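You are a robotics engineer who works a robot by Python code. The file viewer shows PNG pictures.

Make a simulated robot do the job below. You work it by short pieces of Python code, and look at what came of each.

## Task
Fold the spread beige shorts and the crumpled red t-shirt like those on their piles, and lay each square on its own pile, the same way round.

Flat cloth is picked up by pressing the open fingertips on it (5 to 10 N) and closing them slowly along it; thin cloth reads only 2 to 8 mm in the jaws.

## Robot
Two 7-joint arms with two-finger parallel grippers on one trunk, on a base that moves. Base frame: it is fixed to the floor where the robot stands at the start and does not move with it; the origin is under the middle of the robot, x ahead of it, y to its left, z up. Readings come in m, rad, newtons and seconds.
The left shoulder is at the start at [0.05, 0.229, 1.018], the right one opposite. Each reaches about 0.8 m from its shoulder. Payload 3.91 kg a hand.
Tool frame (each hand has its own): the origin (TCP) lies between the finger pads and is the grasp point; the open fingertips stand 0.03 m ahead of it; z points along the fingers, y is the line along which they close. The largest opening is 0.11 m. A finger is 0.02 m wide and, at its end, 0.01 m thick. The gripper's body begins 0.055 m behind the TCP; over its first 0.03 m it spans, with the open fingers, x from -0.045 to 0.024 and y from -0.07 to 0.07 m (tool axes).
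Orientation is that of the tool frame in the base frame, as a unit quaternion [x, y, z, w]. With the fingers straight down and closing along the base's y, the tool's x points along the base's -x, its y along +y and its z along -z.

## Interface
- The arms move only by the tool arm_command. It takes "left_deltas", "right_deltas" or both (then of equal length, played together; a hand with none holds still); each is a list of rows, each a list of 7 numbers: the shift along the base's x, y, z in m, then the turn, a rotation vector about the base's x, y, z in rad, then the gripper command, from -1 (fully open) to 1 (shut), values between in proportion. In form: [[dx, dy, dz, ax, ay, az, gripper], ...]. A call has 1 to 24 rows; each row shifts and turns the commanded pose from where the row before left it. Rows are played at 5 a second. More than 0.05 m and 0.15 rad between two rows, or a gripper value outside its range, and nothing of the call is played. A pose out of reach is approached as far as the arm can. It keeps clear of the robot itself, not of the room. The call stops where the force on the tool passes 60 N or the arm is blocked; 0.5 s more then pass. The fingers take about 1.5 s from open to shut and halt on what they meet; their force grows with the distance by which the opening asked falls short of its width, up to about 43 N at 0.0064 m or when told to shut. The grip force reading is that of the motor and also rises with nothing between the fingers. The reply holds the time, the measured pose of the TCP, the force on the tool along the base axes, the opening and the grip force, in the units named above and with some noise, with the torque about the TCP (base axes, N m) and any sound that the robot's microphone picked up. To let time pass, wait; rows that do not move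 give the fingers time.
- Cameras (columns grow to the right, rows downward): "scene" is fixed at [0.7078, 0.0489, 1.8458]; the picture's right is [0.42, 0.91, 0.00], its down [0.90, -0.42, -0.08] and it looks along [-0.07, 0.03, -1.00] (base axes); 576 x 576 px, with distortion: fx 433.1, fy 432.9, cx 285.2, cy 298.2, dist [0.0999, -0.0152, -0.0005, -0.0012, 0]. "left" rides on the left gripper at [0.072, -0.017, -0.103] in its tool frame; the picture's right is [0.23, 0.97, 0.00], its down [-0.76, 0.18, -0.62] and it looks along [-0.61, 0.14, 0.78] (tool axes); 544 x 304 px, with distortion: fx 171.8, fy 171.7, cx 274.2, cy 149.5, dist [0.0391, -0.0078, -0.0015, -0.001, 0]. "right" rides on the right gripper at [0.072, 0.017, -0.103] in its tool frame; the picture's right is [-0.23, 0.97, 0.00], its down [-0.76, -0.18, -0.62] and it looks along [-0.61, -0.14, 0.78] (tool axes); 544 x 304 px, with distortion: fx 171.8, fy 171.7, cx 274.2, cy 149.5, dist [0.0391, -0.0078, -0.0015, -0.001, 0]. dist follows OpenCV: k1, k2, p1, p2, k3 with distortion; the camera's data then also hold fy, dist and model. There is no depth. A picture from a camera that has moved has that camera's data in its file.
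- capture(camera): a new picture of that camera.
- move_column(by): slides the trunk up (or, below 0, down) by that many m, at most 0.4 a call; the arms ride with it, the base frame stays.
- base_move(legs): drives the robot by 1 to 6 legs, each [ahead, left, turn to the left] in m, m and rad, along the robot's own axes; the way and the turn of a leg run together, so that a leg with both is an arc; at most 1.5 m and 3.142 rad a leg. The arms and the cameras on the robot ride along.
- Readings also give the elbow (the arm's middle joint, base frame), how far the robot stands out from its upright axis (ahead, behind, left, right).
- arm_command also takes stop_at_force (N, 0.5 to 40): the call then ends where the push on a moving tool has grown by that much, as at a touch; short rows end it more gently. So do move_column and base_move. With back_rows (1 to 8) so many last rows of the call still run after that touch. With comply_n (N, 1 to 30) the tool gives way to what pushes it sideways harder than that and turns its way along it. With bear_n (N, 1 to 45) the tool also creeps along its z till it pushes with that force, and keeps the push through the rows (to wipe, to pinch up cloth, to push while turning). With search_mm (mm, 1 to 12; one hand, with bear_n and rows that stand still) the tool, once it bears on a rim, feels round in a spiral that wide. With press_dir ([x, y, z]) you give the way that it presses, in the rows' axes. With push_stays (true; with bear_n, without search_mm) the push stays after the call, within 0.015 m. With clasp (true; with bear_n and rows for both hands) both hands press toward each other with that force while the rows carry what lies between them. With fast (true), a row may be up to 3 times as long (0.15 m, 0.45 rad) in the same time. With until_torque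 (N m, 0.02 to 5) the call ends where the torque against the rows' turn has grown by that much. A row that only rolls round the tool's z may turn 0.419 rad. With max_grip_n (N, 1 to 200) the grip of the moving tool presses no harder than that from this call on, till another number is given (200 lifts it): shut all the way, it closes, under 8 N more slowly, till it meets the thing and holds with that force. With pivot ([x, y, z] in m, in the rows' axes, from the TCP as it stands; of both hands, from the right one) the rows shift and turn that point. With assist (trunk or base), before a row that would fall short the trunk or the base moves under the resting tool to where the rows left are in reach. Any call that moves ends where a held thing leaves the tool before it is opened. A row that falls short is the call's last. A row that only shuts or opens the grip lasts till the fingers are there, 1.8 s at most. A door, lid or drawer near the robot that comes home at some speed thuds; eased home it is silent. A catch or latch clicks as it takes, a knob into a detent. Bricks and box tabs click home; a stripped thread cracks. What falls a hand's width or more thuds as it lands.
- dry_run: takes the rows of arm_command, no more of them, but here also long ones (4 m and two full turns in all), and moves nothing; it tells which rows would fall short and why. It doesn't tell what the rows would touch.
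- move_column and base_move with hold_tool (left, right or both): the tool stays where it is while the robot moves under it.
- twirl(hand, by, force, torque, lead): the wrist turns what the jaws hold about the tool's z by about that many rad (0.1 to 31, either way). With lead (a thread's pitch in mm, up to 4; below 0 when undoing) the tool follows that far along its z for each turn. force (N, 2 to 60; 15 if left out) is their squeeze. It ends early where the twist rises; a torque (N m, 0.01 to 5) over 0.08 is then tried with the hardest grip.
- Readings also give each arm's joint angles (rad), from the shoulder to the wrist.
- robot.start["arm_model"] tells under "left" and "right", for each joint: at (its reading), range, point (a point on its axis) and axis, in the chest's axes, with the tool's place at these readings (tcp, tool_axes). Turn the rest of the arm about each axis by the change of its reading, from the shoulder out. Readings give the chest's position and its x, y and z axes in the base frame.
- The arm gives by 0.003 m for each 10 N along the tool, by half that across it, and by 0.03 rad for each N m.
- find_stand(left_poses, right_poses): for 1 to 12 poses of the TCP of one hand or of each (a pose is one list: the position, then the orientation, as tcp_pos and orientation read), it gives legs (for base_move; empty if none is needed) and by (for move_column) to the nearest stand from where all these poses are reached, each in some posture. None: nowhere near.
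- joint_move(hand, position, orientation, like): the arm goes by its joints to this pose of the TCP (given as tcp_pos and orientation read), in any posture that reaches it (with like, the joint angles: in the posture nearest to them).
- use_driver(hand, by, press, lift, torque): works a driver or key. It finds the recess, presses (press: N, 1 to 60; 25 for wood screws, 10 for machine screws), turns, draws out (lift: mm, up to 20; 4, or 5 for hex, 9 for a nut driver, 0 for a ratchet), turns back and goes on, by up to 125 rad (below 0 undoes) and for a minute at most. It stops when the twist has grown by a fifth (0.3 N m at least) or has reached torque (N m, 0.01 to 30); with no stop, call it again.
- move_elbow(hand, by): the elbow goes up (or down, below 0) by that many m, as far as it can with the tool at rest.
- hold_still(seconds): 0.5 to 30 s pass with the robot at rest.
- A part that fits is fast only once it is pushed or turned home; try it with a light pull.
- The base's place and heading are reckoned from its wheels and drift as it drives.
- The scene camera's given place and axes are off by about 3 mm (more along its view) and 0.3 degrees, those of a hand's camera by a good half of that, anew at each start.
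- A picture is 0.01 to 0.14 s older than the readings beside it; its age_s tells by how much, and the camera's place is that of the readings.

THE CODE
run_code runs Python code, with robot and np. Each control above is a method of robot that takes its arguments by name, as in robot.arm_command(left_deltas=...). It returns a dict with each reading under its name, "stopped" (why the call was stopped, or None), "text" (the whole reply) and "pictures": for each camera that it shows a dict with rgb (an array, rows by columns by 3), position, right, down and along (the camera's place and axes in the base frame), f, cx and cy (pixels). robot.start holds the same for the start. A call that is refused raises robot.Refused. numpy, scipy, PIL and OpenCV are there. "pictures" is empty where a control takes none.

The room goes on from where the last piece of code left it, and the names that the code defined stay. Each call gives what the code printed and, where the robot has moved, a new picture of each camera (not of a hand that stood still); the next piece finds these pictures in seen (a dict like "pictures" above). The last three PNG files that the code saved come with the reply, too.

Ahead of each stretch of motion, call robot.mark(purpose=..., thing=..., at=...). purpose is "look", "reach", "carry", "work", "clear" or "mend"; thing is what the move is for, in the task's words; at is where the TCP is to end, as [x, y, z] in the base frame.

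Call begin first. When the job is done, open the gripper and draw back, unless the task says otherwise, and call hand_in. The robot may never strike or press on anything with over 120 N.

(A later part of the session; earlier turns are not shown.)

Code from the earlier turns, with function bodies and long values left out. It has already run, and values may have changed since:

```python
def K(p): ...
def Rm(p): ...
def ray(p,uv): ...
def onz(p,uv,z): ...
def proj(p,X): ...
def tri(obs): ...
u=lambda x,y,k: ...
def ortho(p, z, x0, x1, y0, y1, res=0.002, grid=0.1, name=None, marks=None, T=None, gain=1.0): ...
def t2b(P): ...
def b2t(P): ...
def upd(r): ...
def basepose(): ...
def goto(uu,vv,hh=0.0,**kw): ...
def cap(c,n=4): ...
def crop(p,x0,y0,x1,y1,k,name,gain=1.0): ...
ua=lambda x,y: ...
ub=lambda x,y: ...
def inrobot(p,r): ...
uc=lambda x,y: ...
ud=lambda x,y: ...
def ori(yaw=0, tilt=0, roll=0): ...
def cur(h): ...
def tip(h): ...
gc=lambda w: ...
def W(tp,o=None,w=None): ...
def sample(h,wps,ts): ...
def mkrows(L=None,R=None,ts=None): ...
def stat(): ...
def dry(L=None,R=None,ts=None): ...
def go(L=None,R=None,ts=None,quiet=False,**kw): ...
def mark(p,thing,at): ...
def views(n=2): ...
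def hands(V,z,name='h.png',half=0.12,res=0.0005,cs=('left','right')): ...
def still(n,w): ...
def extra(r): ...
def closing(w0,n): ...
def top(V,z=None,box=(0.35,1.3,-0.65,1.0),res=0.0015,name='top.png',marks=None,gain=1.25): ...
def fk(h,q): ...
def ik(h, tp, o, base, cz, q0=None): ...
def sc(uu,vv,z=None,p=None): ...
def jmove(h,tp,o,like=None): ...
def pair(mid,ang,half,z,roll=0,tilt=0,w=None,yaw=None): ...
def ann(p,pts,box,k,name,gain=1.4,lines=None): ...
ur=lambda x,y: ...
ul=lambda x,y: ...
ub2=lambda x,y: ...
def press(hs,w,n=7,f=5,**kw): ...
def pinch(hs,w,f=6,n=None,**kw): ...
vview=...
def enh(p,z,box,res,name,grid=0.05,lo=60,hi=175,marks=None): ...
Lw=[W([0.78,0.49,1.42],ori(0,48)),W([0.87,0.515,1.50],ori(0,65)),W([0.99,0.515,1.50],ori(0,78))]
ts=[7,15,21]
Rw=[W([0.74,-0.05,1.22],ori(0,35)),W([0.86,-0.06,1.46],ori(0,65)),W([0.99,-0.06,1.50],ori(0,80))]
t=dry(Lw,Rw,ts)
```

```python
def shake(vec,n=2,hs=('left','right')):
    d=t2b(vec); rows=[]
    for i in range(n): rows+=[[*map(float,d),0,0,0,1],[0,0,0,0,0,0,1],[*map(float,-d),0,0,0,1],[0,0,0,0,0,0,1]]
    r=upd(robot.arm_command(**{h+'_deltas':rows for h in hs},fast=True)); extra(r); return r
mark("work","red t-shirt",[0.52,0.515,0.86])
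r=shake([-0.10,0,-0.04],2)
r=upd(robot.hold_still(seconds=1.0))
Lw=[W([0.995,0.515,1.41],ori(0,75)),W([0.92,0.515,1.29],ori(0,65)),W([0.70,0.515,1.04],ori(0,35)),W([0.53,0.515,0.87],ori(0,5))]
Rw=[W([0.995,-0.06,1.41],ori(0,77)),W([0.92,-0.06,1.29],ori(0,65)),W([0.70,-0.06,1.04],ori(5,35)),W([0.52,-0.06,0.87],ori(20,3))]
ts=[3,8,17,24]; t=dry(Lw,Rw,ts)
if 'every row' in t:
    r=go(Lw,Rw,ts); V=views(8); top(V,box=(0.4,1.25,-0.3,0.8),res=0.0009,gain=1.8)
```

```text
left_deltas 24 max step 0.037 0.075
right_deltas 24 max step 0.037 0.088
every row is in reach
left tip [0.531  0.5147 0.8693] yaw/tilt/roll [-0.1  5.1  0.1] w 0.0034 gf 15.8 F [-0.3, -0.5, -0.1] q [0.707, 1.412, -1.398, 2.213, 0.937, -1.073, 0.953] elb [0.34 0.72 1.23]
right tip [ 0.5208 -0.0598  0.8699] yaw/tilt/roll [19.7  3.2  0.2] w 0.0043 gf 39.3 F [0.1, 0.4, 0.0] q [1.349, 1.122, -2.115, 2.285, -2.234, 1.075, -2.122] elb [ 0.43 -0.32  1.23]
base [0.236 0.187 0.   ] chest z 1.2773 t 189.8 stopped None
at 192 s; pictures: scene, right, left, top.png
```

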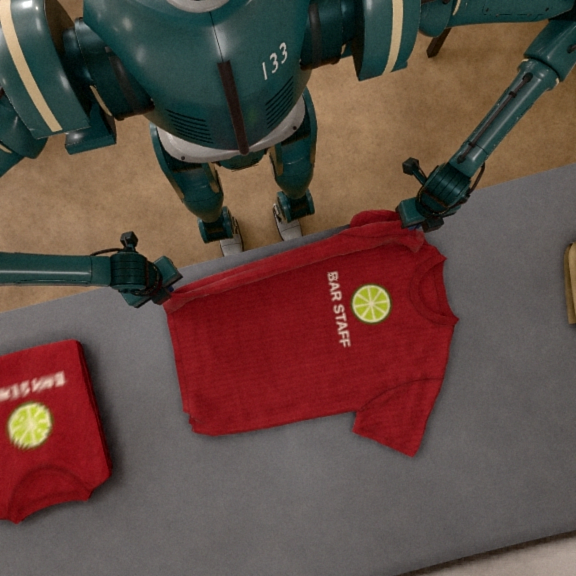

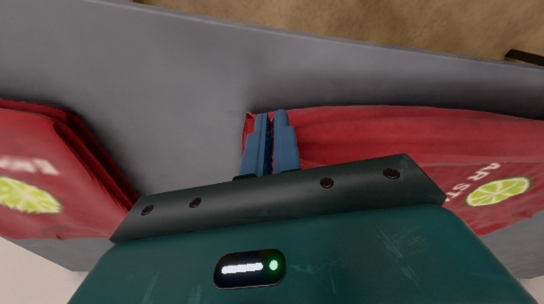

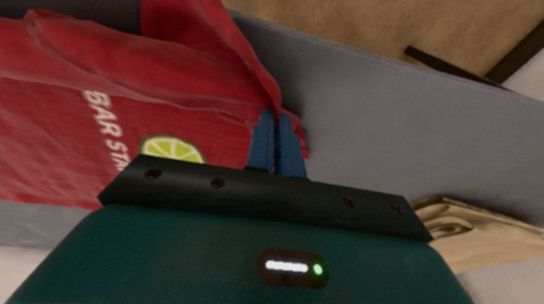

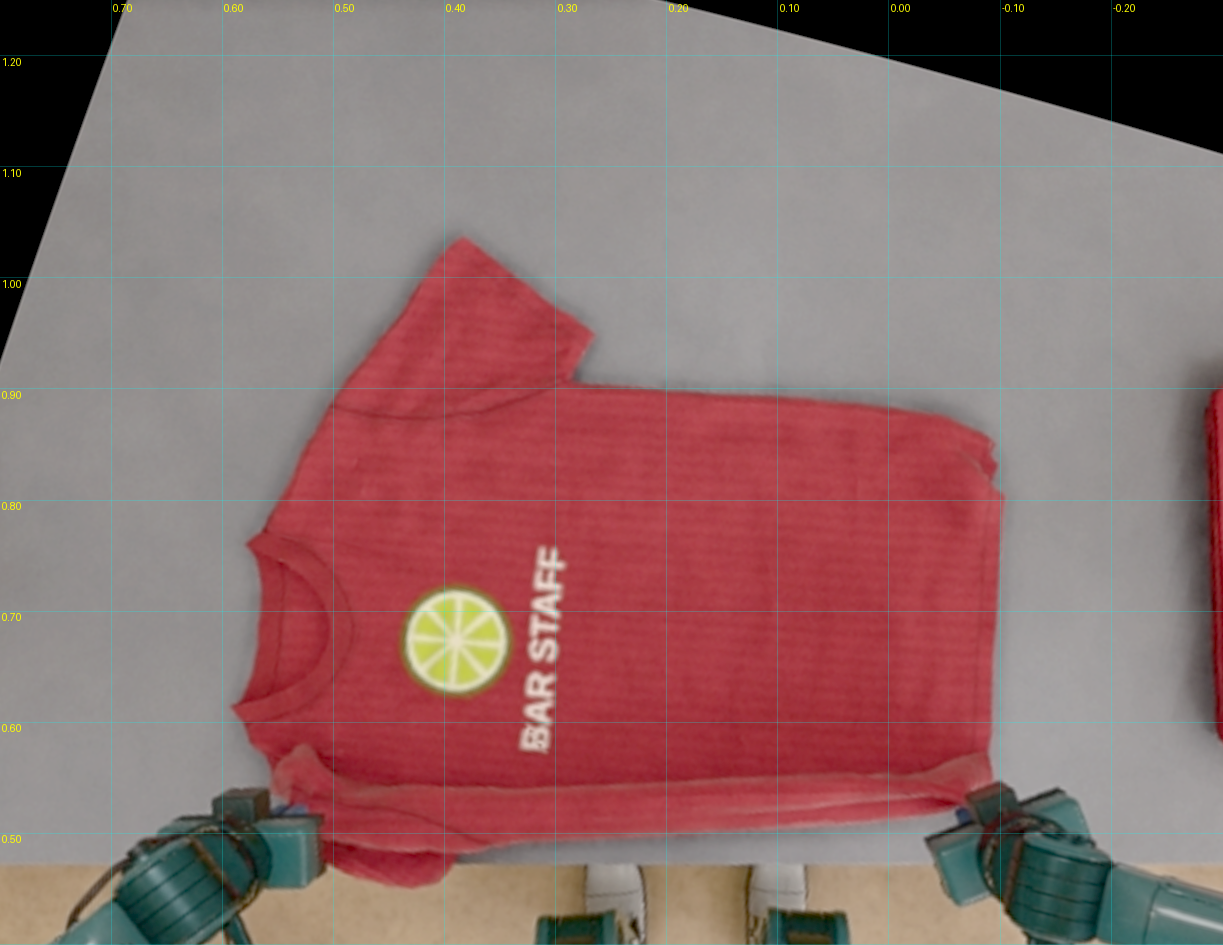

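```python
Lw=[W([0.497,0.513,0.84],ori(0,2)),W([0.475,0.512,0.825],ori(0,0))]
Rw=[W([0.465,-0.058,0.842],ori(28,0)),W([0.43,-0.056,0.828],ori(35,-5))]
t=dry(Lw,Rw,[4,7])
if 'every row' in t:
    r=go(Lw,Rw,[4,7]); V=views(4); top(V,box=(0.35,1.15,-0.25,0.75),res=0.0008,gain=1.8)
```

```text
left_deltas 7 max step 0.012 0.013
right_deltas 7 max step 0.017 0.05
every row is in reach
left tip [0.4747 0.5125 0.8249] yaw/tilt/roll [-0.  -0.   0.2] w 0.0034 gf 15.4 F [0.3, -0.2, 0.2] q [0.672, 1.389, -1.569, 2.194, 0.834, -1.002, 1.03] elb [0.34 0.71 1.22]
right tip [ 0.4294 -0.0565  0.8275] yaw/tilt/roll [35.3 -4.8  0.1] w 0.0043 gf 39.1 F [0.3, 0.1, 0.1] q [1.141, 1.052, -2.185, 2.327, -2.421, 1.145, -2.204] elb [ 0.44 -0.31  1.2 ]
base [0.236 0.187 0.   ] chest z 1.2778 t 195.0 stopped None
at 195 s; pictures: scene, right, left, top.png
```

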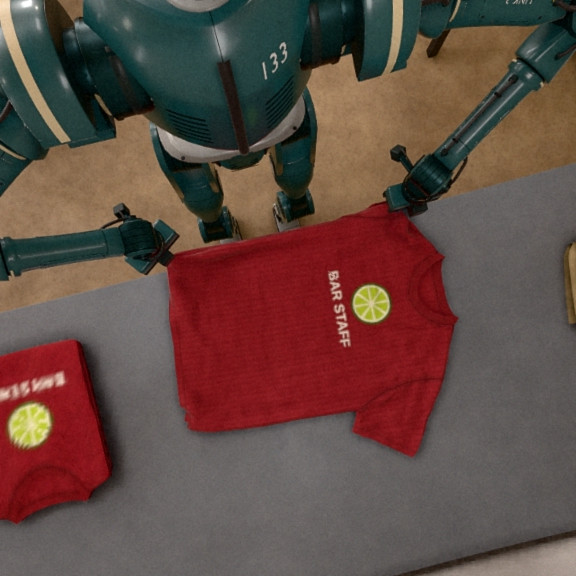

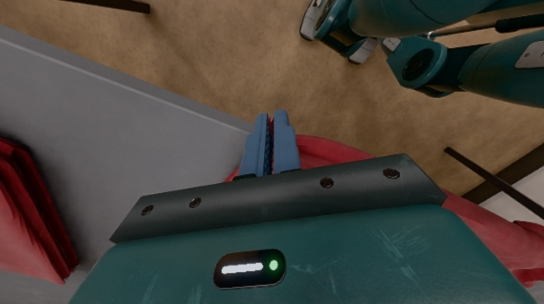

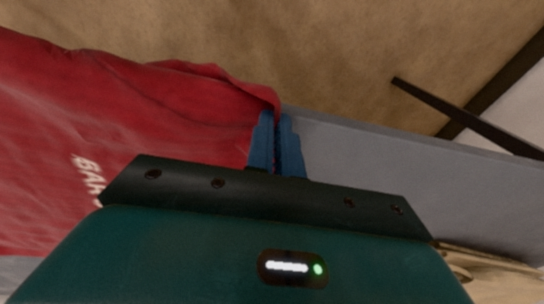

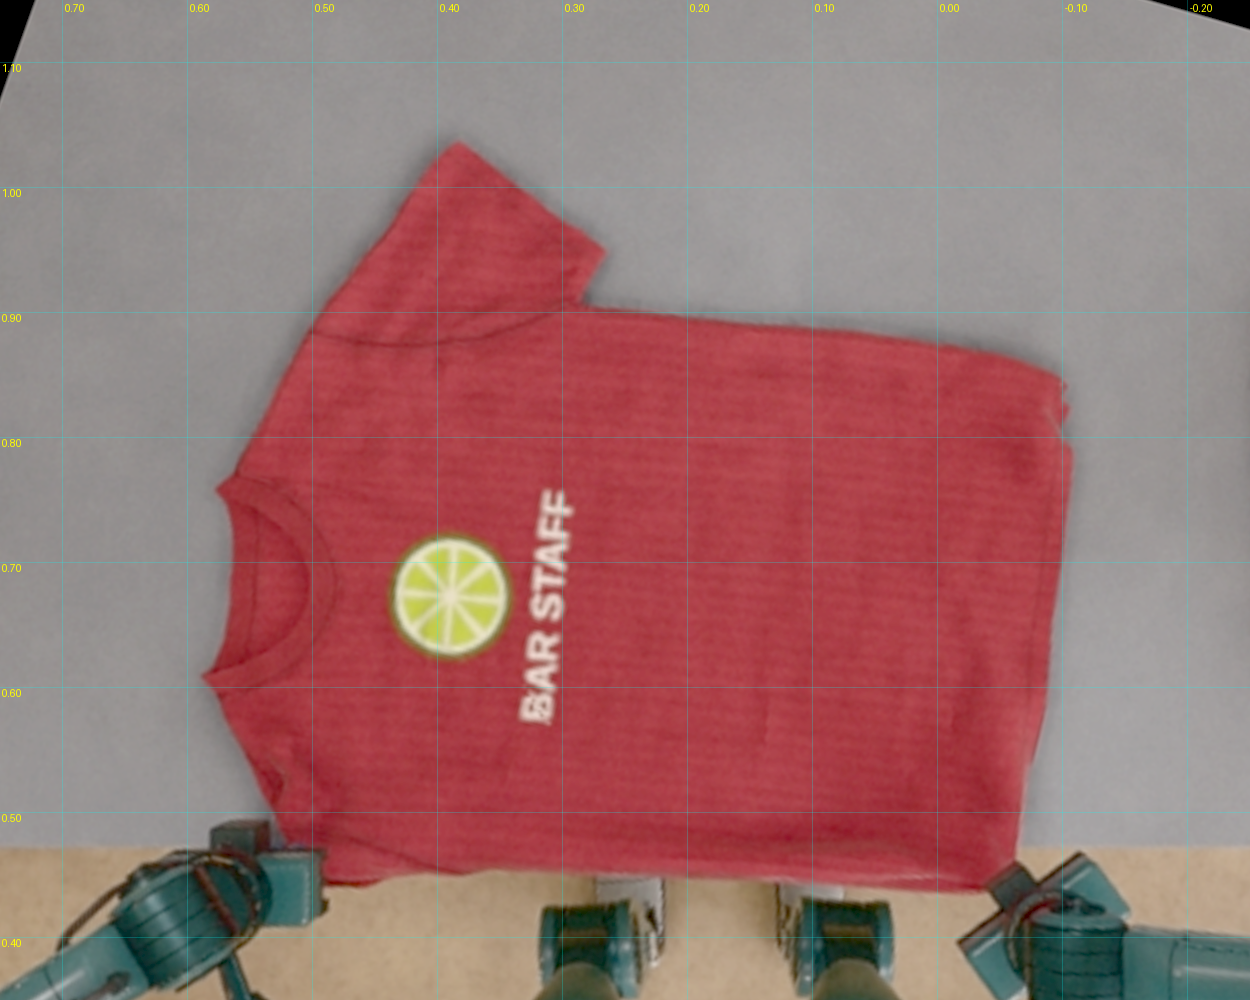

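```python
mark("reach","red t-shirt",[0.819,0.497,0.81])
tl,tr=tip('left'),tip('right')
Lw=[W(tl,None,0.045),W(tl+[-0.005,0.01,0.05],ori(-5),0.05),W([0.60,0.51,1.0],ori(-50),0.045),W([0.745,0.47,1.06],ori(-95.5),0.04)]
Rw=[W(tr,None,0.045),W(tr+[-0.005,-0.015,0.05],ori(28),0.05),W([0.56,-0.09,1.0],ori(-35),0.045),W([0.69,-0.11,1.06],ori(-95.5),0.04)]
ts=[2,5,14,23]; t=dry(Lw,Rw,ts)
if 'every row' in t:
    r=go(Lw,Rw,ts,quiet=True); S4=cap('scene',4)
    r=goto(0.31,0.21); extra(r)
    r=upd(robot.move_column(by=-0.17)); extra(r); stat()
    V=views(4); top(V,box=(0.35,1.15,-0.25,0.75),res=0.0008,gain=1.8); hands(V,0.804,half=0.2,res=0.0007)
```

```text
left_deltas 23 max step 0.024 0.088
right_deltas 23 max step 0.024 0.122
right hand would fall short: row 6, 7 (row 6: joint 4 at its end (1 is at the shoulder); short by 0.015 m and 0.105 rad; another posture of the arm reaches the last pose; with assist the robot looks for a place from which the rows are in reach)
at 195 s; pictures: scene
```

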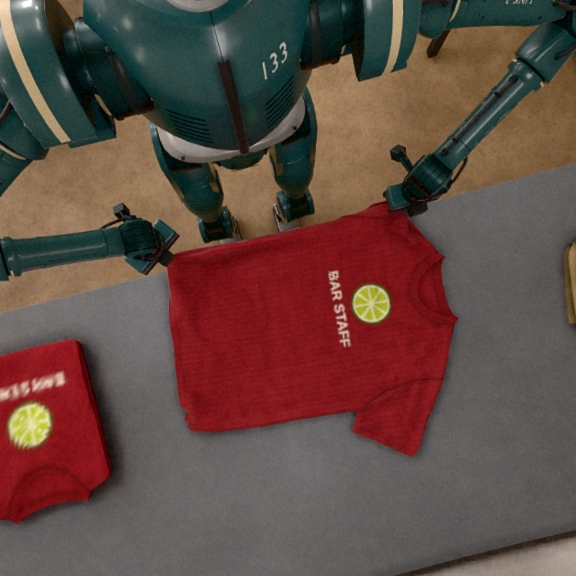

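```python
Rw=[W(tr,None,0.045),W(tr+[0.02,-0.035,0.045],ori(28,-5),0.05),W([0.59,-0.12,0.99],ori(-35),0.045),W([0.69,-0.11,1.06],ori(-95.5),0.04)]
t=dry(Lw,Rw,ts)
if 'every row' in t:
    r=go(Lw,Rw,ts,quiet=True); S4=cap('scene',4)
    r=goto(0.31,0.21); extra(r)
    r=upd(robot.move_column(by=-0.17)); extra(r); stat()
    V=views(4); top(V,box=(0.35,1.15,-0.25,0.75),res=0.0008,gain=1.8); hands(V,0.804,half=0.2,res=0.0007)
```

```text
left_deltas 23 max step 0.024 0.088
right_deltas 23 max step 0.025 0.123
every row is in reach
>> stops so far: 1
>> stopped in leg 1: the robot was blocked (the scanner: something stands in the base's way); the commanded pose is now the measured one
>> stops so far: 1
left tip [0.8058 0.4899 0.8913] yaw/tilt/roll [-95.3  -0.1  -0.1] w 0.0412 gf 0.0 F [0.1, -0.1, -0.2] q [1.33, 0.864, -1.211, 1.571, 1.412, -1.747, -1.002] elb [0.56 0.66 1.06]
right tip [ 0.7512 -0.0891  0.8907] yaw/tilt/roll [-95.6  -0.5  -0.2] w 0.0394 gf 0.0 F [0.1, 0.1, 0.2] q [1.689, 1.045, -1.712, 1.817, -1.517, 1.517, -0.707] elb [ 0.52 -0.28  1.13]
base [0.298 0.202 0.001] chest z 1.1078 t 208.2 stopped None
at 209 s; pictures: scene, right, left, top.png, h.png
```

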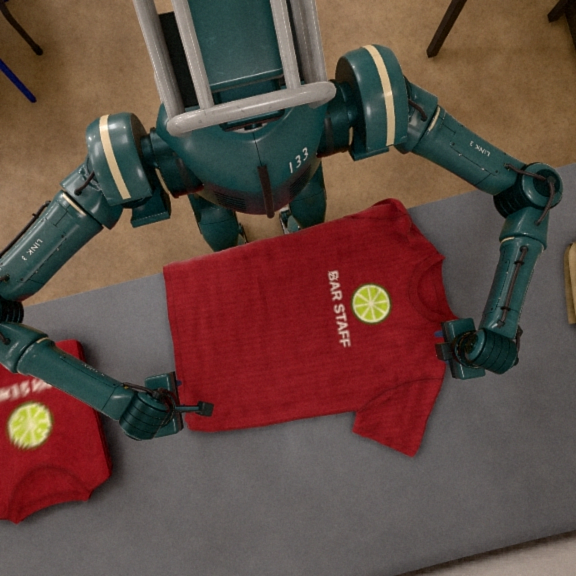

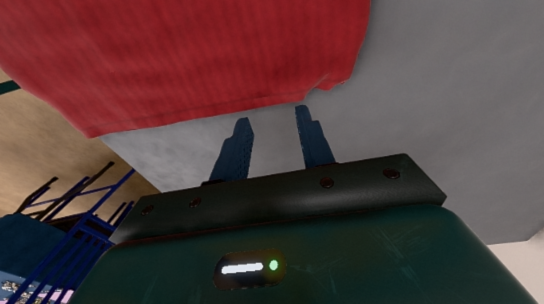

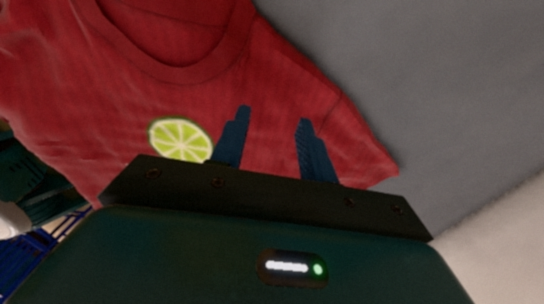

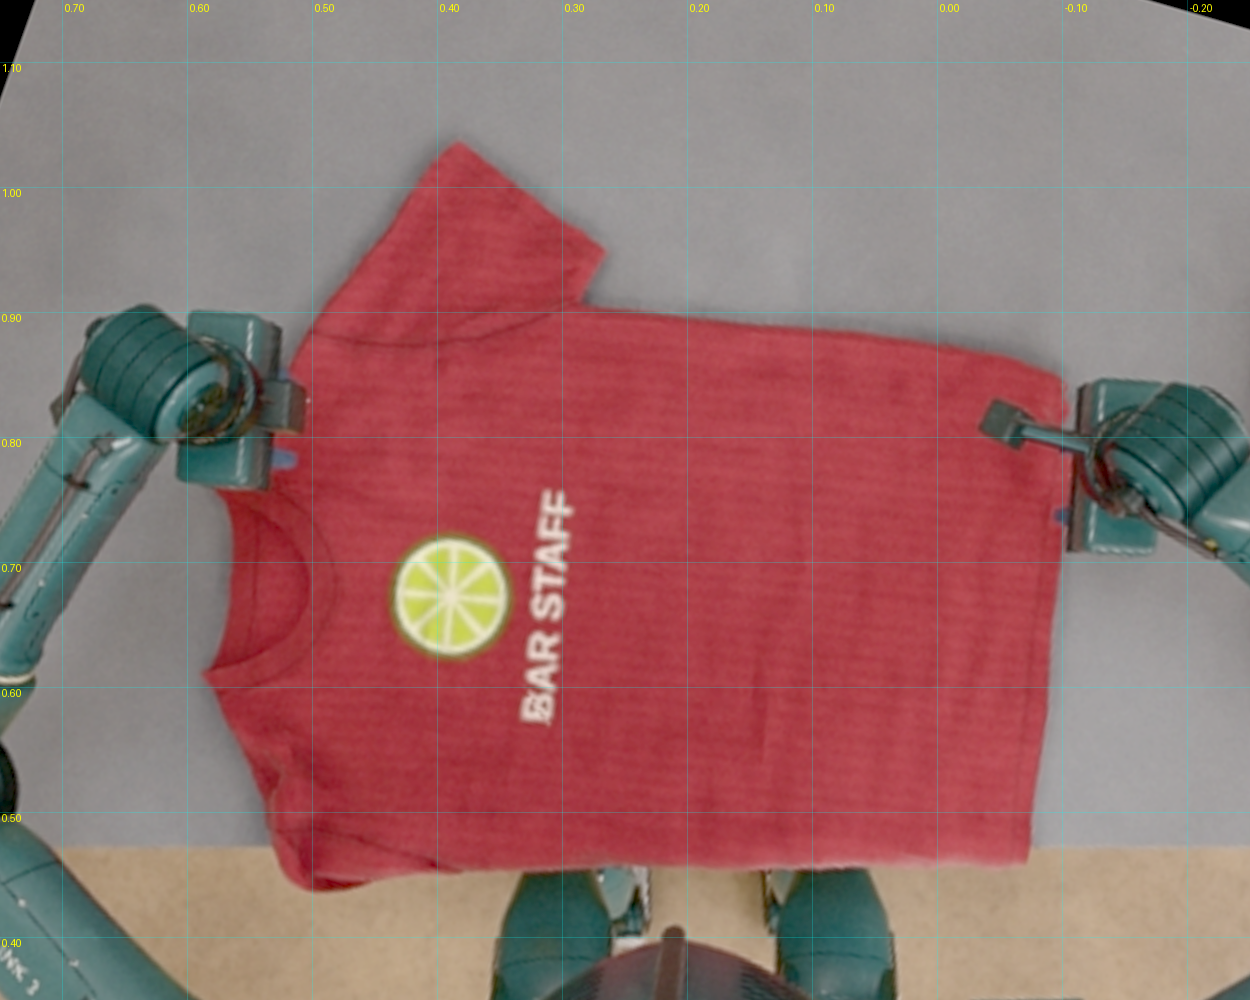

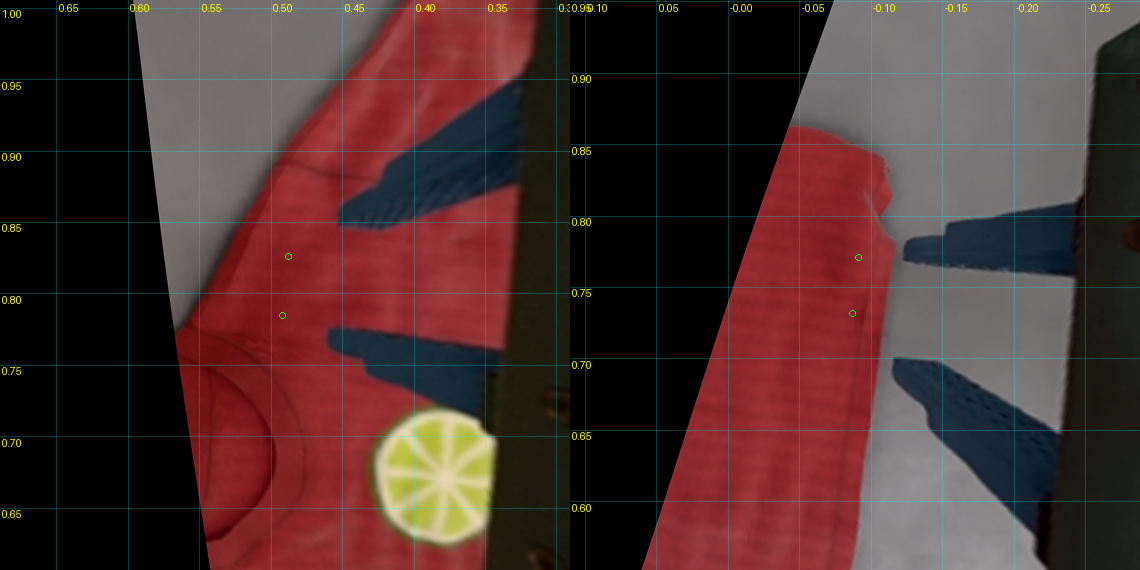

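```python
r=go([W([0.821,0.498,0.810],ori(-95.5),0.04)],[W([0.754,-0.091,0.808],ori(-95.5),0.04)],[6],quiet=True)
r=press(['left','right'],0.04,7,7); stat()
if min(r['left_force'][2],r['right_force'][2])<4.5: r=press(['left','right'],0.04,4,7); stat()
r=pinch(['left','right'],0.04,7,n=4); stat()
V=views(3); crop(V['left'],170,30,400,200,3,'a.png',1.6);crop(V['right'],170,30,400,200,3,'b.png',1.6)
```

```text
>> stops so far: 1
>> stops so far: 1
left tip [0.8207 0.498  0.8058] yaw/tilt/roll [-95.3   0.    0.4] w 0.0394 gf 0.1 F [0.2, 0.4, 7.6] q [1.187, 0.827, -1.251, 1.457, 1.311, -1.567, -1.077] elb [0.56 0.65 1.03]
right tip [ 0.7549 -0.0908  0.802 ] yaw/tilt/roll [-95.6   0.1   0.3] w 0.0394 gf 0.2 F [-0.5, -0.1, 6.7] q [1.513, 1.014, -1.77, 1.766, -1.656, 1.33, -0.707] elb [ 0.53 -0.28  1.09]
base [0.298 0.202 0.001] chest z 1.108 t 212.6 stopped None
>> stops so far: 1
left tip [0.8211 0.4975 0.8059] yaw/tilt/roll [-95.6  -0.1   0.2] w 0.0031 gf 34.0 F [-0.2, 0.3, 7.1] q [1.189, 0.826, -1.251, 1.454, 1.309, -1.569, -1.084] elb [0.56 0.65 1.03]
right tip [ 0.755  -0.0903  0.8015] yaw/tilt/roll [-95.7   0.1   0.1] w 0.0037 gf 14.8 F [-0.9, 0.0, 7.3] q [1.511, 1.009, -1.768, 1.761, -1.653, 1.335, -0.707] elb [ 0.53 -0.28  1.09]
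base [0.298 0.202 0.001] chest z 1.108 t 219.2 stopped None
at 219 s; pictures: scene, right, left, a.png, b.png
```

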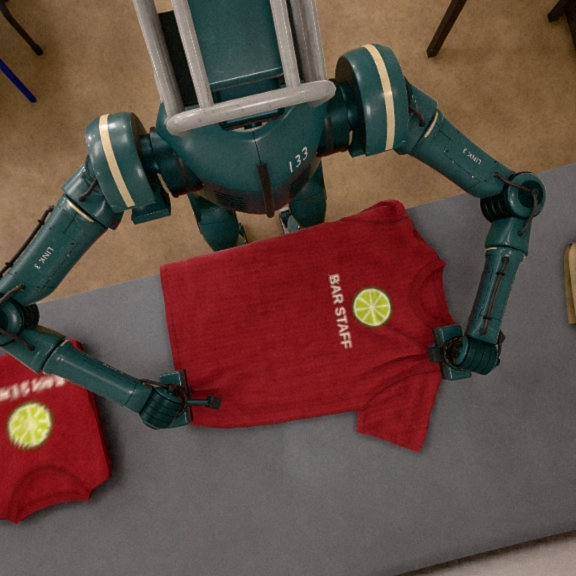

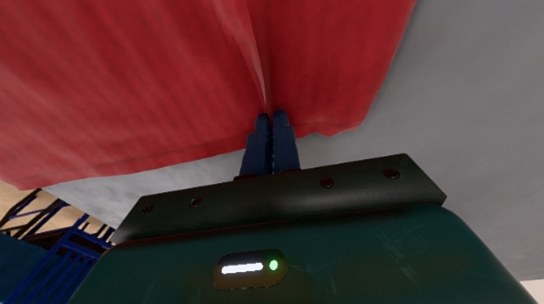

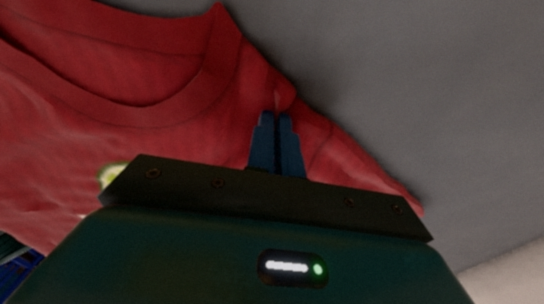

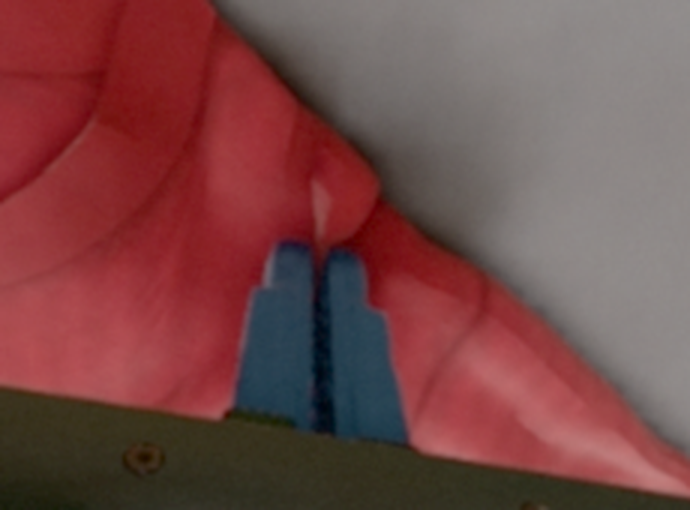

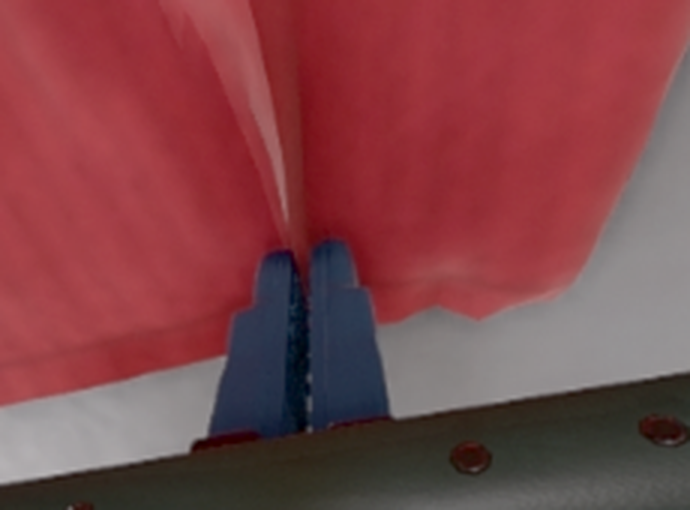

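```python
_ex=extra
def extra(r):
    for l in r['text'].split('\n'):
        if not(l.startswith(('left_','right_','time','trunk travel','robot x','stands out','chest','left joints allow','right joints allow','stops so far: 1'))): print('>>',l)
mark("work","red t-shirt",[0.868,0.501,0.825])
Lw=[W([0.812,0.499,0.84],ori(-95.3)),W([0.745,0.502,0.96],ori(-94.5,0,0)),W([0.66,0.503,1.06],ori(-93.7,0,-5))]
Rw=[W([0.748,-0.091,0.837],ori(-95.3)),W([0.693,-0.092,0.958],ori(-94.5,0,0)),W([0.622,-0.092,1.057],ori(-93.7,0,-5))]
ts=[3,9,15]; t=dry(Lw,Rw,ts)
if 'every row' in t:
    r=go(Lw,Rw,ts); V=views(4); top(V,box=(0.35,1.15,-0.25,0.75),res=0.0008,gain=1.8)
```

```text
left_deltas 15 max step 0.026 0.015
right_deltas 15 max step 0.025 0.015
every row is in reach
left tip [0.6598 0.504  1.0571] yaw/tilt/roll [-93.6   0.3  -5.5] w 0.0028 gf 33.3 F [-0.2, -0.3, -0.5] q [1.951, 1.136, -1.464, 1.943, 1.979, -1.986, -0.731] elb [0.49 0.71 1.17]
right tip [ 0.621  -0.0923  1.054 ] yaw/tilt/roll [-93.5  -0.2  -5.1] w 0.0034 gf 14.0 F [0.3, 0.7, -0.7] q [2.007, 1.223, -1.48, 2.093, -1.093, 1.963, -0.532] elb [ 0.46 -0.31  1.16]
base [0.298 0.202 0.001] chest z 1.1087 t 222.8 stopped None
at 224 s; pictures: scene, right, left, top.png
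```

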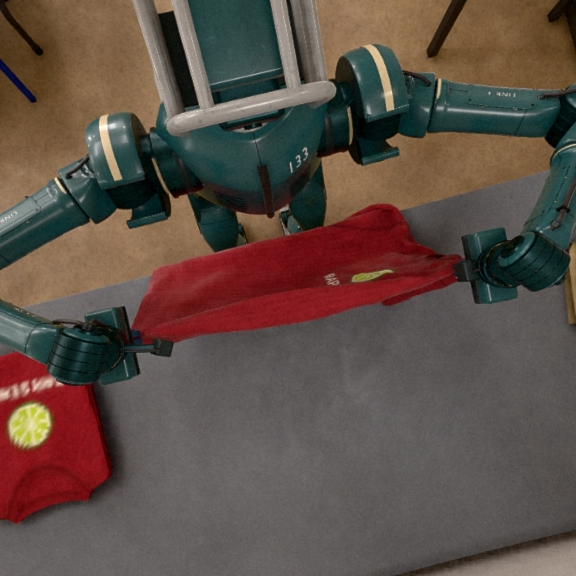

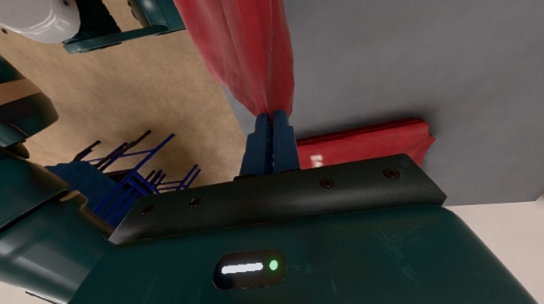

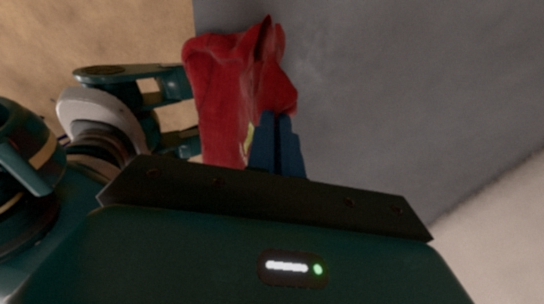

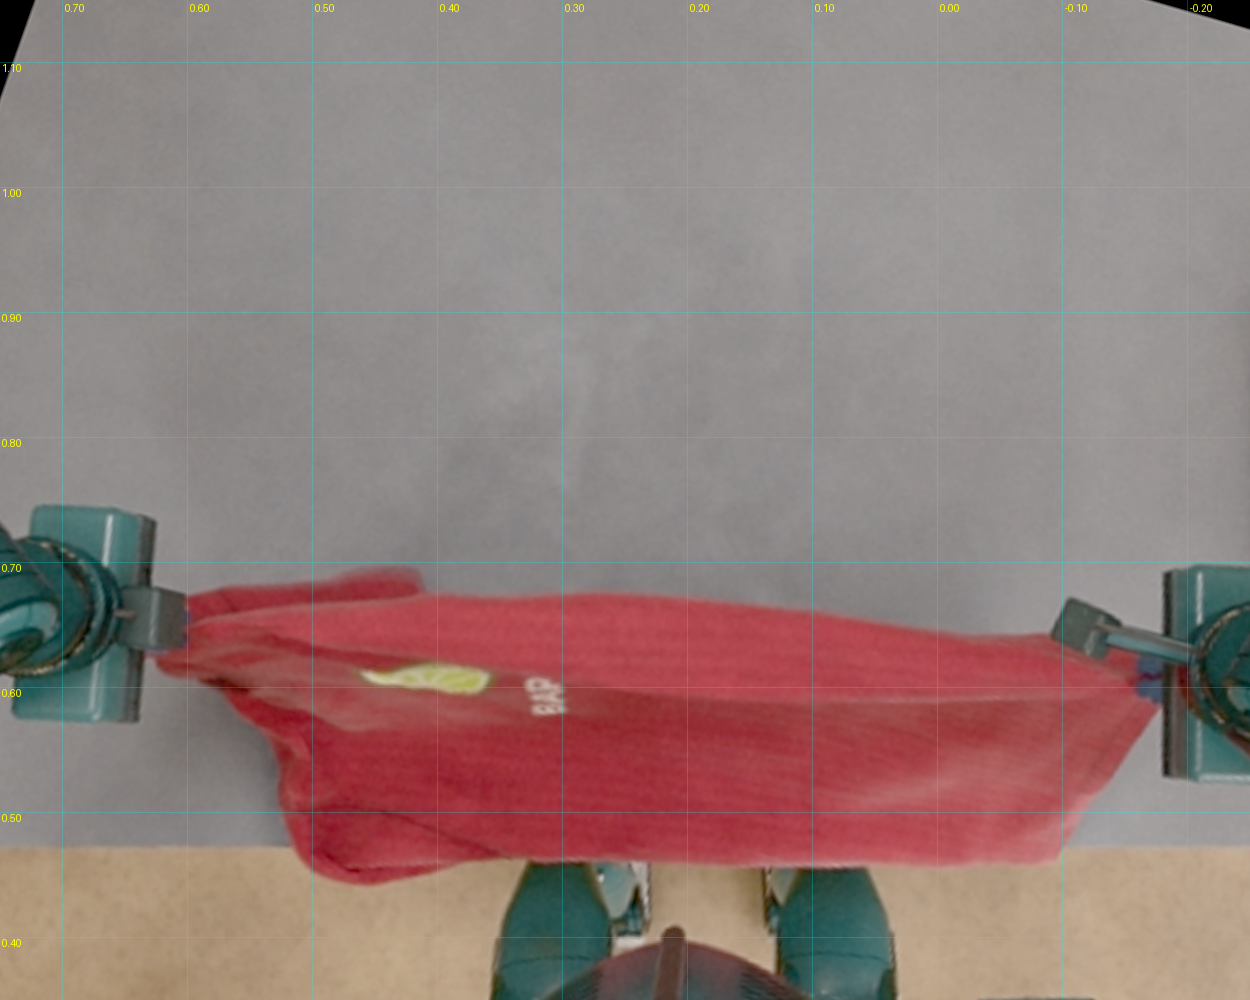

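```python
seq=[(0.68,1.02,-7),(0.762,0.908,-10),(0.83,0.852,-12),(0.868,0.826,-12)]
Lw=[W([a,0.505,z],ori(-93.7,0,ro)) for a,z,ro in seq]
Rw=[W([a-0.038,-0.094,z-0.004],ori(-93.7,0,ro*1.3)) for a,z,ro in seq]
ts=[3,10,15,19]; t=dry(Lw,Rw,ts)
if 'every row' in t:
    r=go(Lw,Rw,ts); V=views(4); top(V,box=(0.35,1.15,-0.25,0.75),res=0.0008,gain=1.8)
```

```text
left_deltas 19 max step 0.021 0.009
right_deltas 19 max step 0.021 0.023
every row is in reach
left tip [0.8676 0.5049 0.8261] yaw/tilt/roll [-93.6  -0.4 -11.7] w 0.0028 gf 33.4 F [-0.5, 0.1, 0.3] q [1.492, 0.546, -1.667, 0.873, 1.653, -1.621, -1.311] elb [0.62 0.58 1.08]
right tip [ 0.8302 -0.0937  0.8222] yaw/tilt/roll [-93.5   0.5 -15.4] w 0.0034 gf 14.1 F [0.0, 0.6, -0.2] q [1.506, 0.641, -1.716, 1.049, -1.41, 1.63, -1.107] elb [ 0.61 -0.19  1.09]
base [0.298 0.202 0.001] chest z 1.1084 t 228.7 stopped None
at 229 s; pictures: scene, right, left, top.png
```

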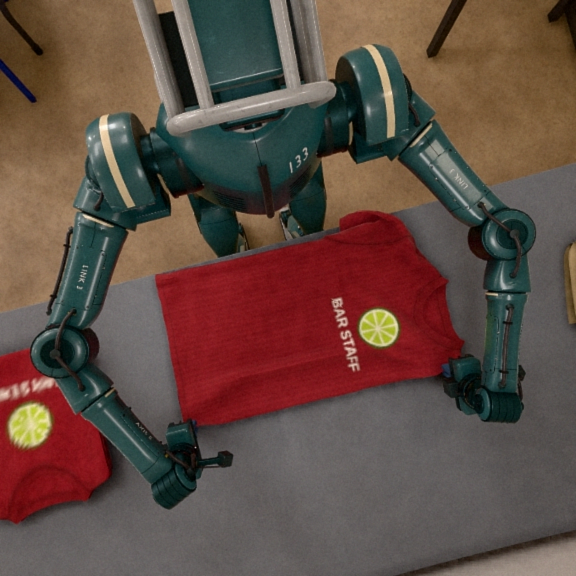

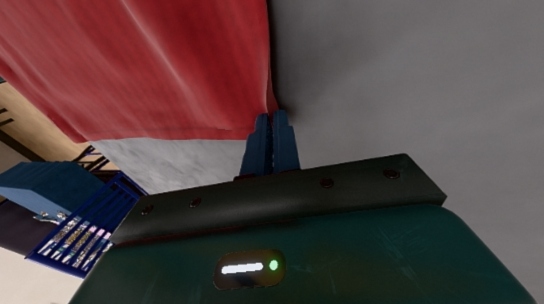

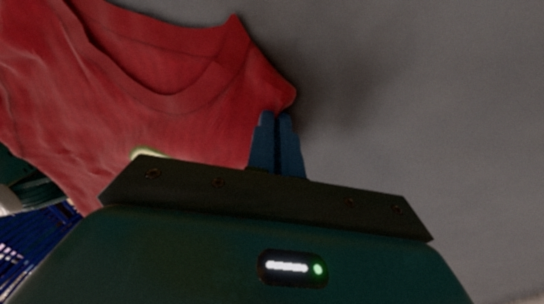

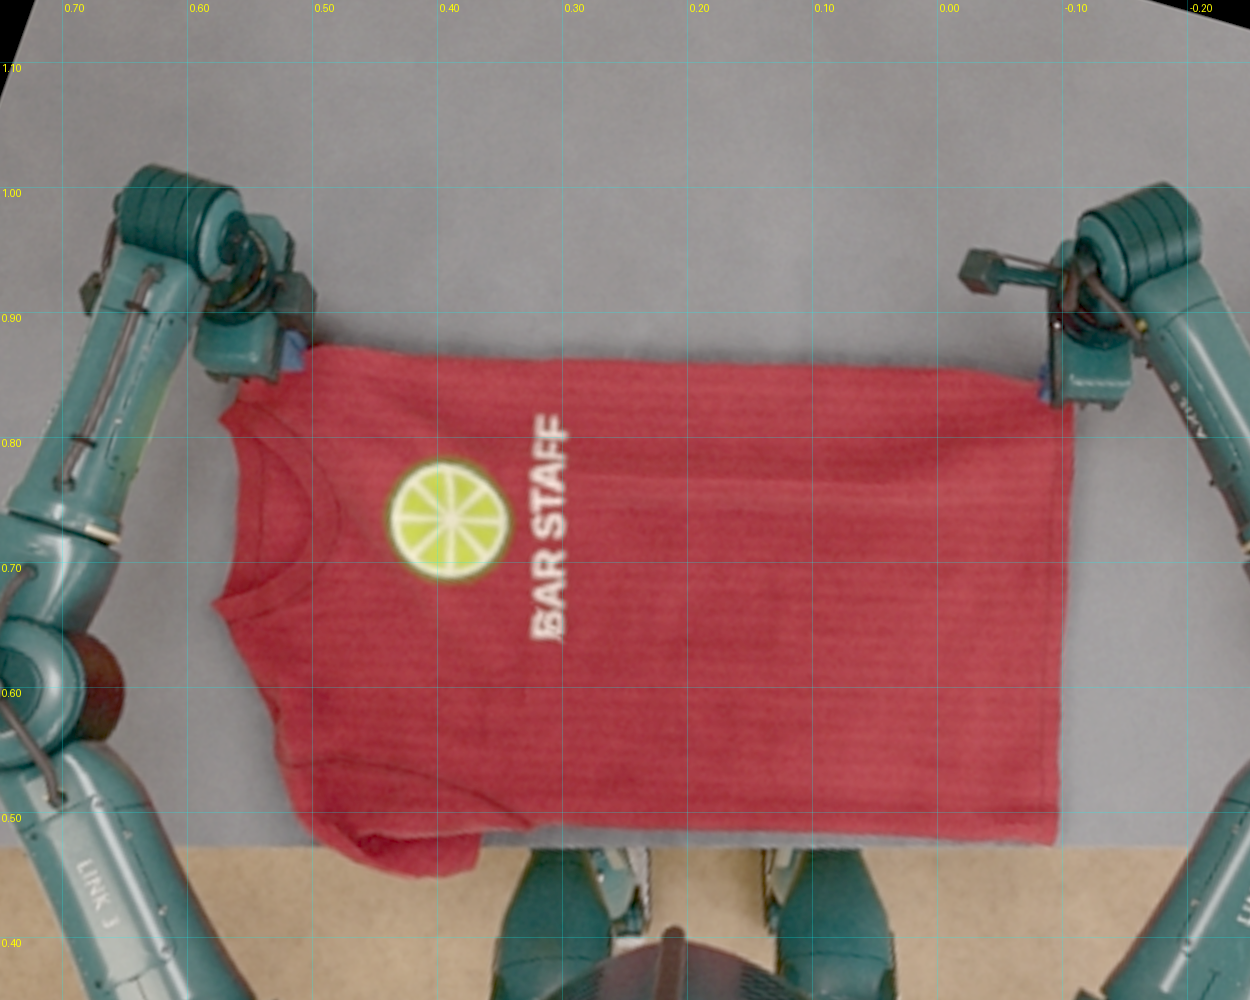

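```python
mark("reach","red t-shirt",[0.606,0.504,0.81])
tl,tr=tip('left'),tip('right')
Lw=[W(tl+[0.002,-0.002,-0.004],None,0.03),W(tl+[0.03,-0.002,0.0],ori(-93.5,0,-2),0.035),W(tl+[0.02,0,0.05],ori(-93,0,0),0.04),W([0.72,0.505,0.91],ori(-92.3),0.04),W([0.607,0.504,0.865],ori(-92.3),0.04)]
Rw=[W(tr+[0.002,0.002,-0.004],None,0.03),W(tr+[0.03,0.002,0.0],ori(-93.5,0,-4),0.035),W(tr+[0.02,0,0.05],ori(-93,0,0),0.04),W([0.69,-0.09,0.91],ori(-92.3),0.04),W([0.573,-0.086,0.862],ori(-92.3),0.04)]
ts=[3,6,9,15,21]; t=dry(Lw,Rw,ts)
if 'every row' in t:
    r=go(Lw,Rw,ts); V=views(4); top(V,box=(0.35,1.15,-0.25,0.75),res=0.0008,gain=1.8); hands(V,0.804,half=0.2,res=0.0007)
```

```text
left_deltas 21 max step 0.036 0.056
right_deltas 21 max step 0.034 0.066
every row is in reach
left tip [0.607  0.504  0.8644] yaw/tilt/roll [-92.7  -0.2  -0. ] w 0.0387 gf 0.0 F [-0.1, 0.2, 0.0] q [1.566, 1.417, -1.658, 2.367, 1.503, -1.508, -0.665] elb [0.42 0.74 1.1 ]
right tip [ 0.573  -0.0861  0.8617] yaw/tilt/roll [-92.4  -0.4  -0.1] w 0.0403 gf 0.0 F [0.2, 0.1, 0.2] q [1.597, 1.475, -1.714, 2.492, -1.658, 1.492, -0.508] elb [ 0.4  -0.33  1.11]
base [0.298 0.202 0.001] chest z 1.1072 t 234.0 stopped None
at 234 s; pictures: scene, right, left, top.png, h.png
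```

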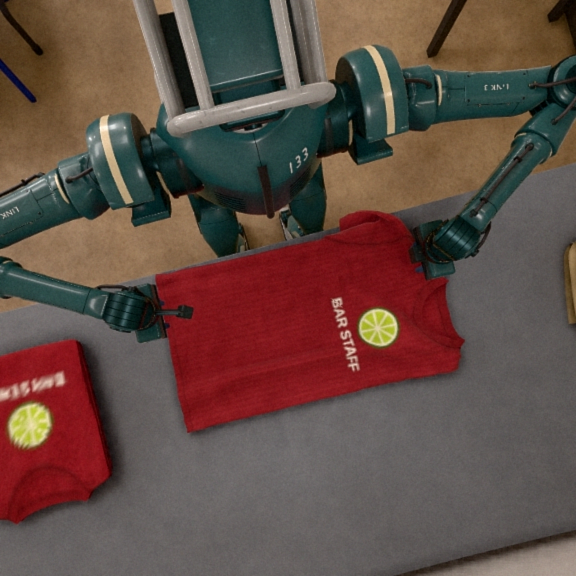

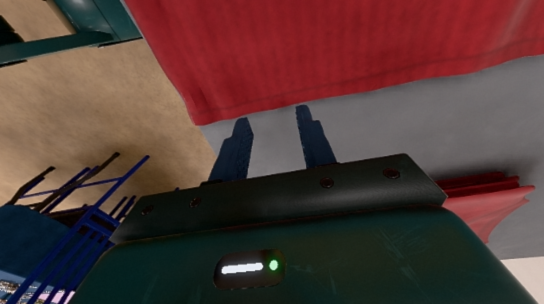

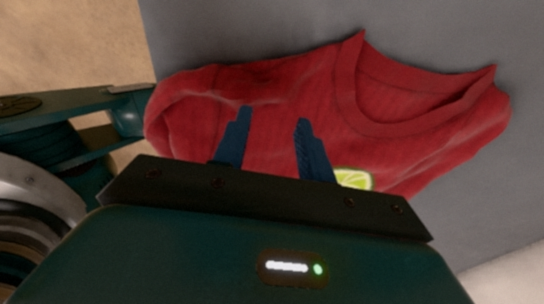

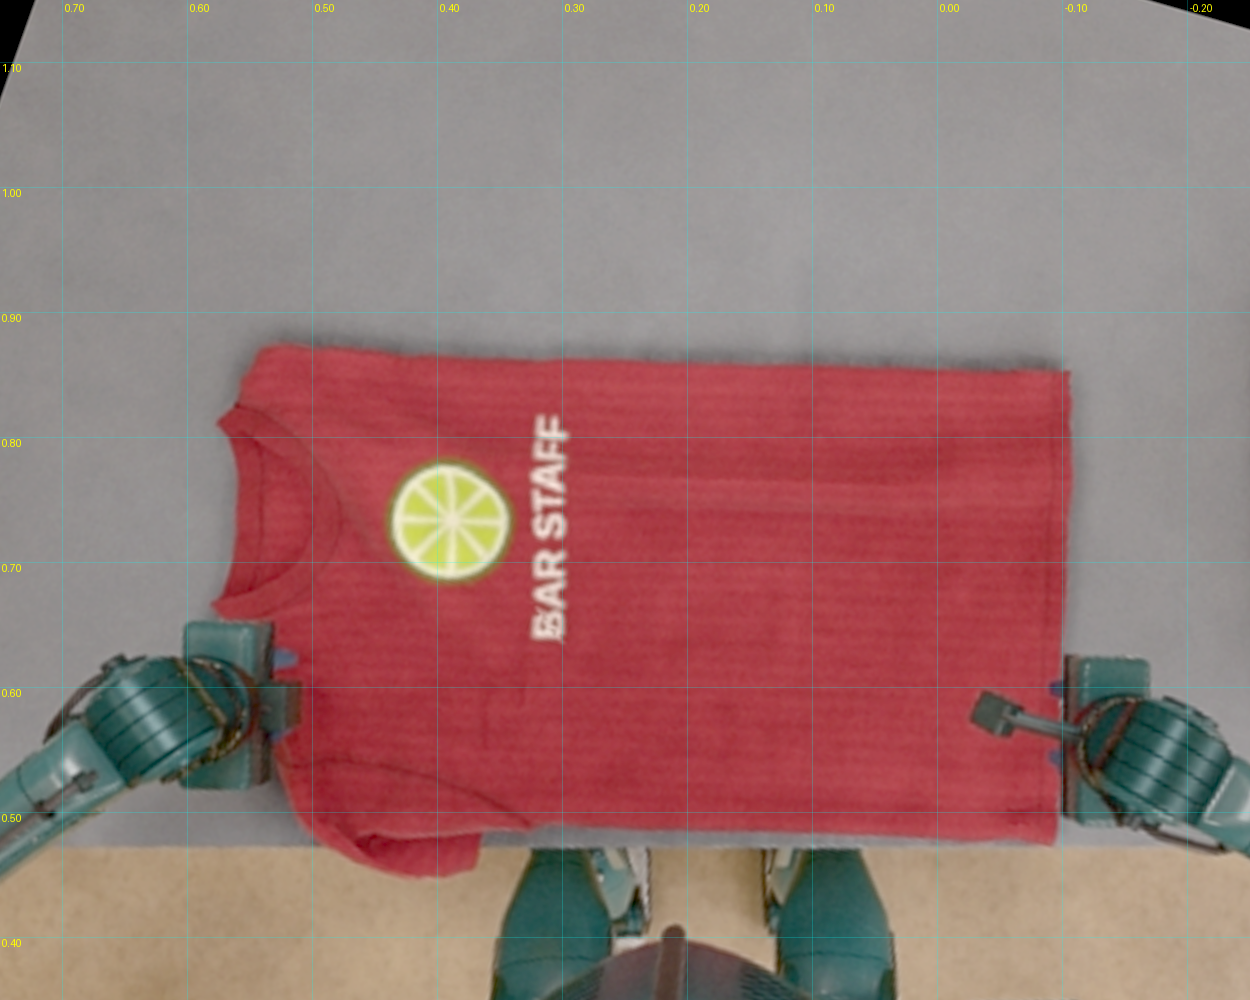

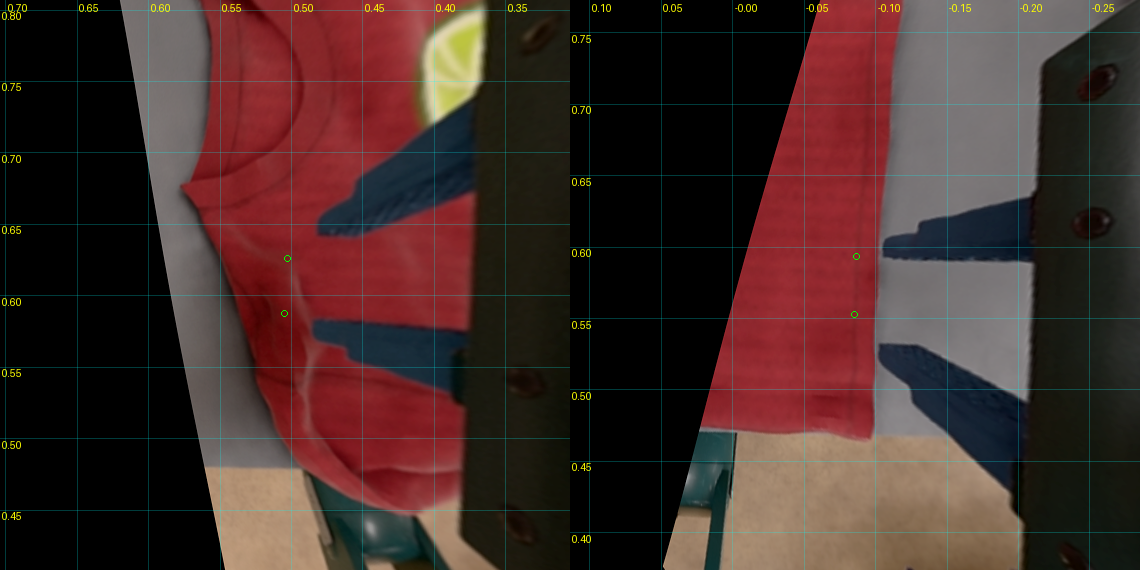

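```python
r=go([W([0.605,0.508,0.811],ori(-92),0.04)],[W([0.576,-0.081,0.807],ori(-92),0.04)],[5],quiet=True)
r=press(['left','right'],0.04,7,7); stat()
if min(r['left_force'][2],r['right_force'][2])<4.5: r=press(['left','right'],0.04,4,7); stat()
r=pinch(['left','right'],0.04,7,n=4); stat()
V=views(3); crop(V['left'],120,10,400,200,3,'a.png',1.6);crop(V['right'],170,30,400,200,3,'b.png',1.6)
```

```text
left tip [0.6047 0.508  0.8047] yaw/tilt/roll [-91.7   0.4  -0. ] w 0.0387 gf 0.0 F [-0.8, 0.7, 7.4] q [1.415, 1.403, -1.747, 2.321, 1.328, -1.346, -0.653] elb [0.42 0.73 1.1 ]
right tip [ 0.5764 -0.0812  0.8022] yaw/tilt/roll [-91.9   0.1   0.1] w 0.0403 gf 0.0 F [1.0, -0.9, 6.4] q [1.471, 1.398, -1.855, 2.435, -1.881, 1.34, -0.461] elb [ 0.42 -0.33  1.1 ]
base [0.298 0.202 0.001] chest z 1.1096 t 237.0 stopped None
left tip [0.6052 0.508  0.8046] yaw/tilt/roll [-91.8  -0.1  -0.2] w 0.0034 gf 43.0 F [-0.4, 0.5, 8.3] q [1.414, 1.395, -1.744, 2.32, 1.325, -1.354, -0.649] elb [0.42 0.73 1.09]
right tip [ 0.5764 -0.0812  0.8023] yaw/tilt/roll [-91.7  -0.1   0.4] w 0.0031 gf 35.6 F [0.5, 1.6, 5.5] q [1.468, 1.403, -1.852, 2.438, -1.885, 1.335, -0.468] elb [ 0.42 -0.33  1.1 ]
base [0.298 0.202 0.001] chest z 1.1096 t 240.1 stopped None
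at 240 s; pictures: scene, right, left, a.png, b.png
```

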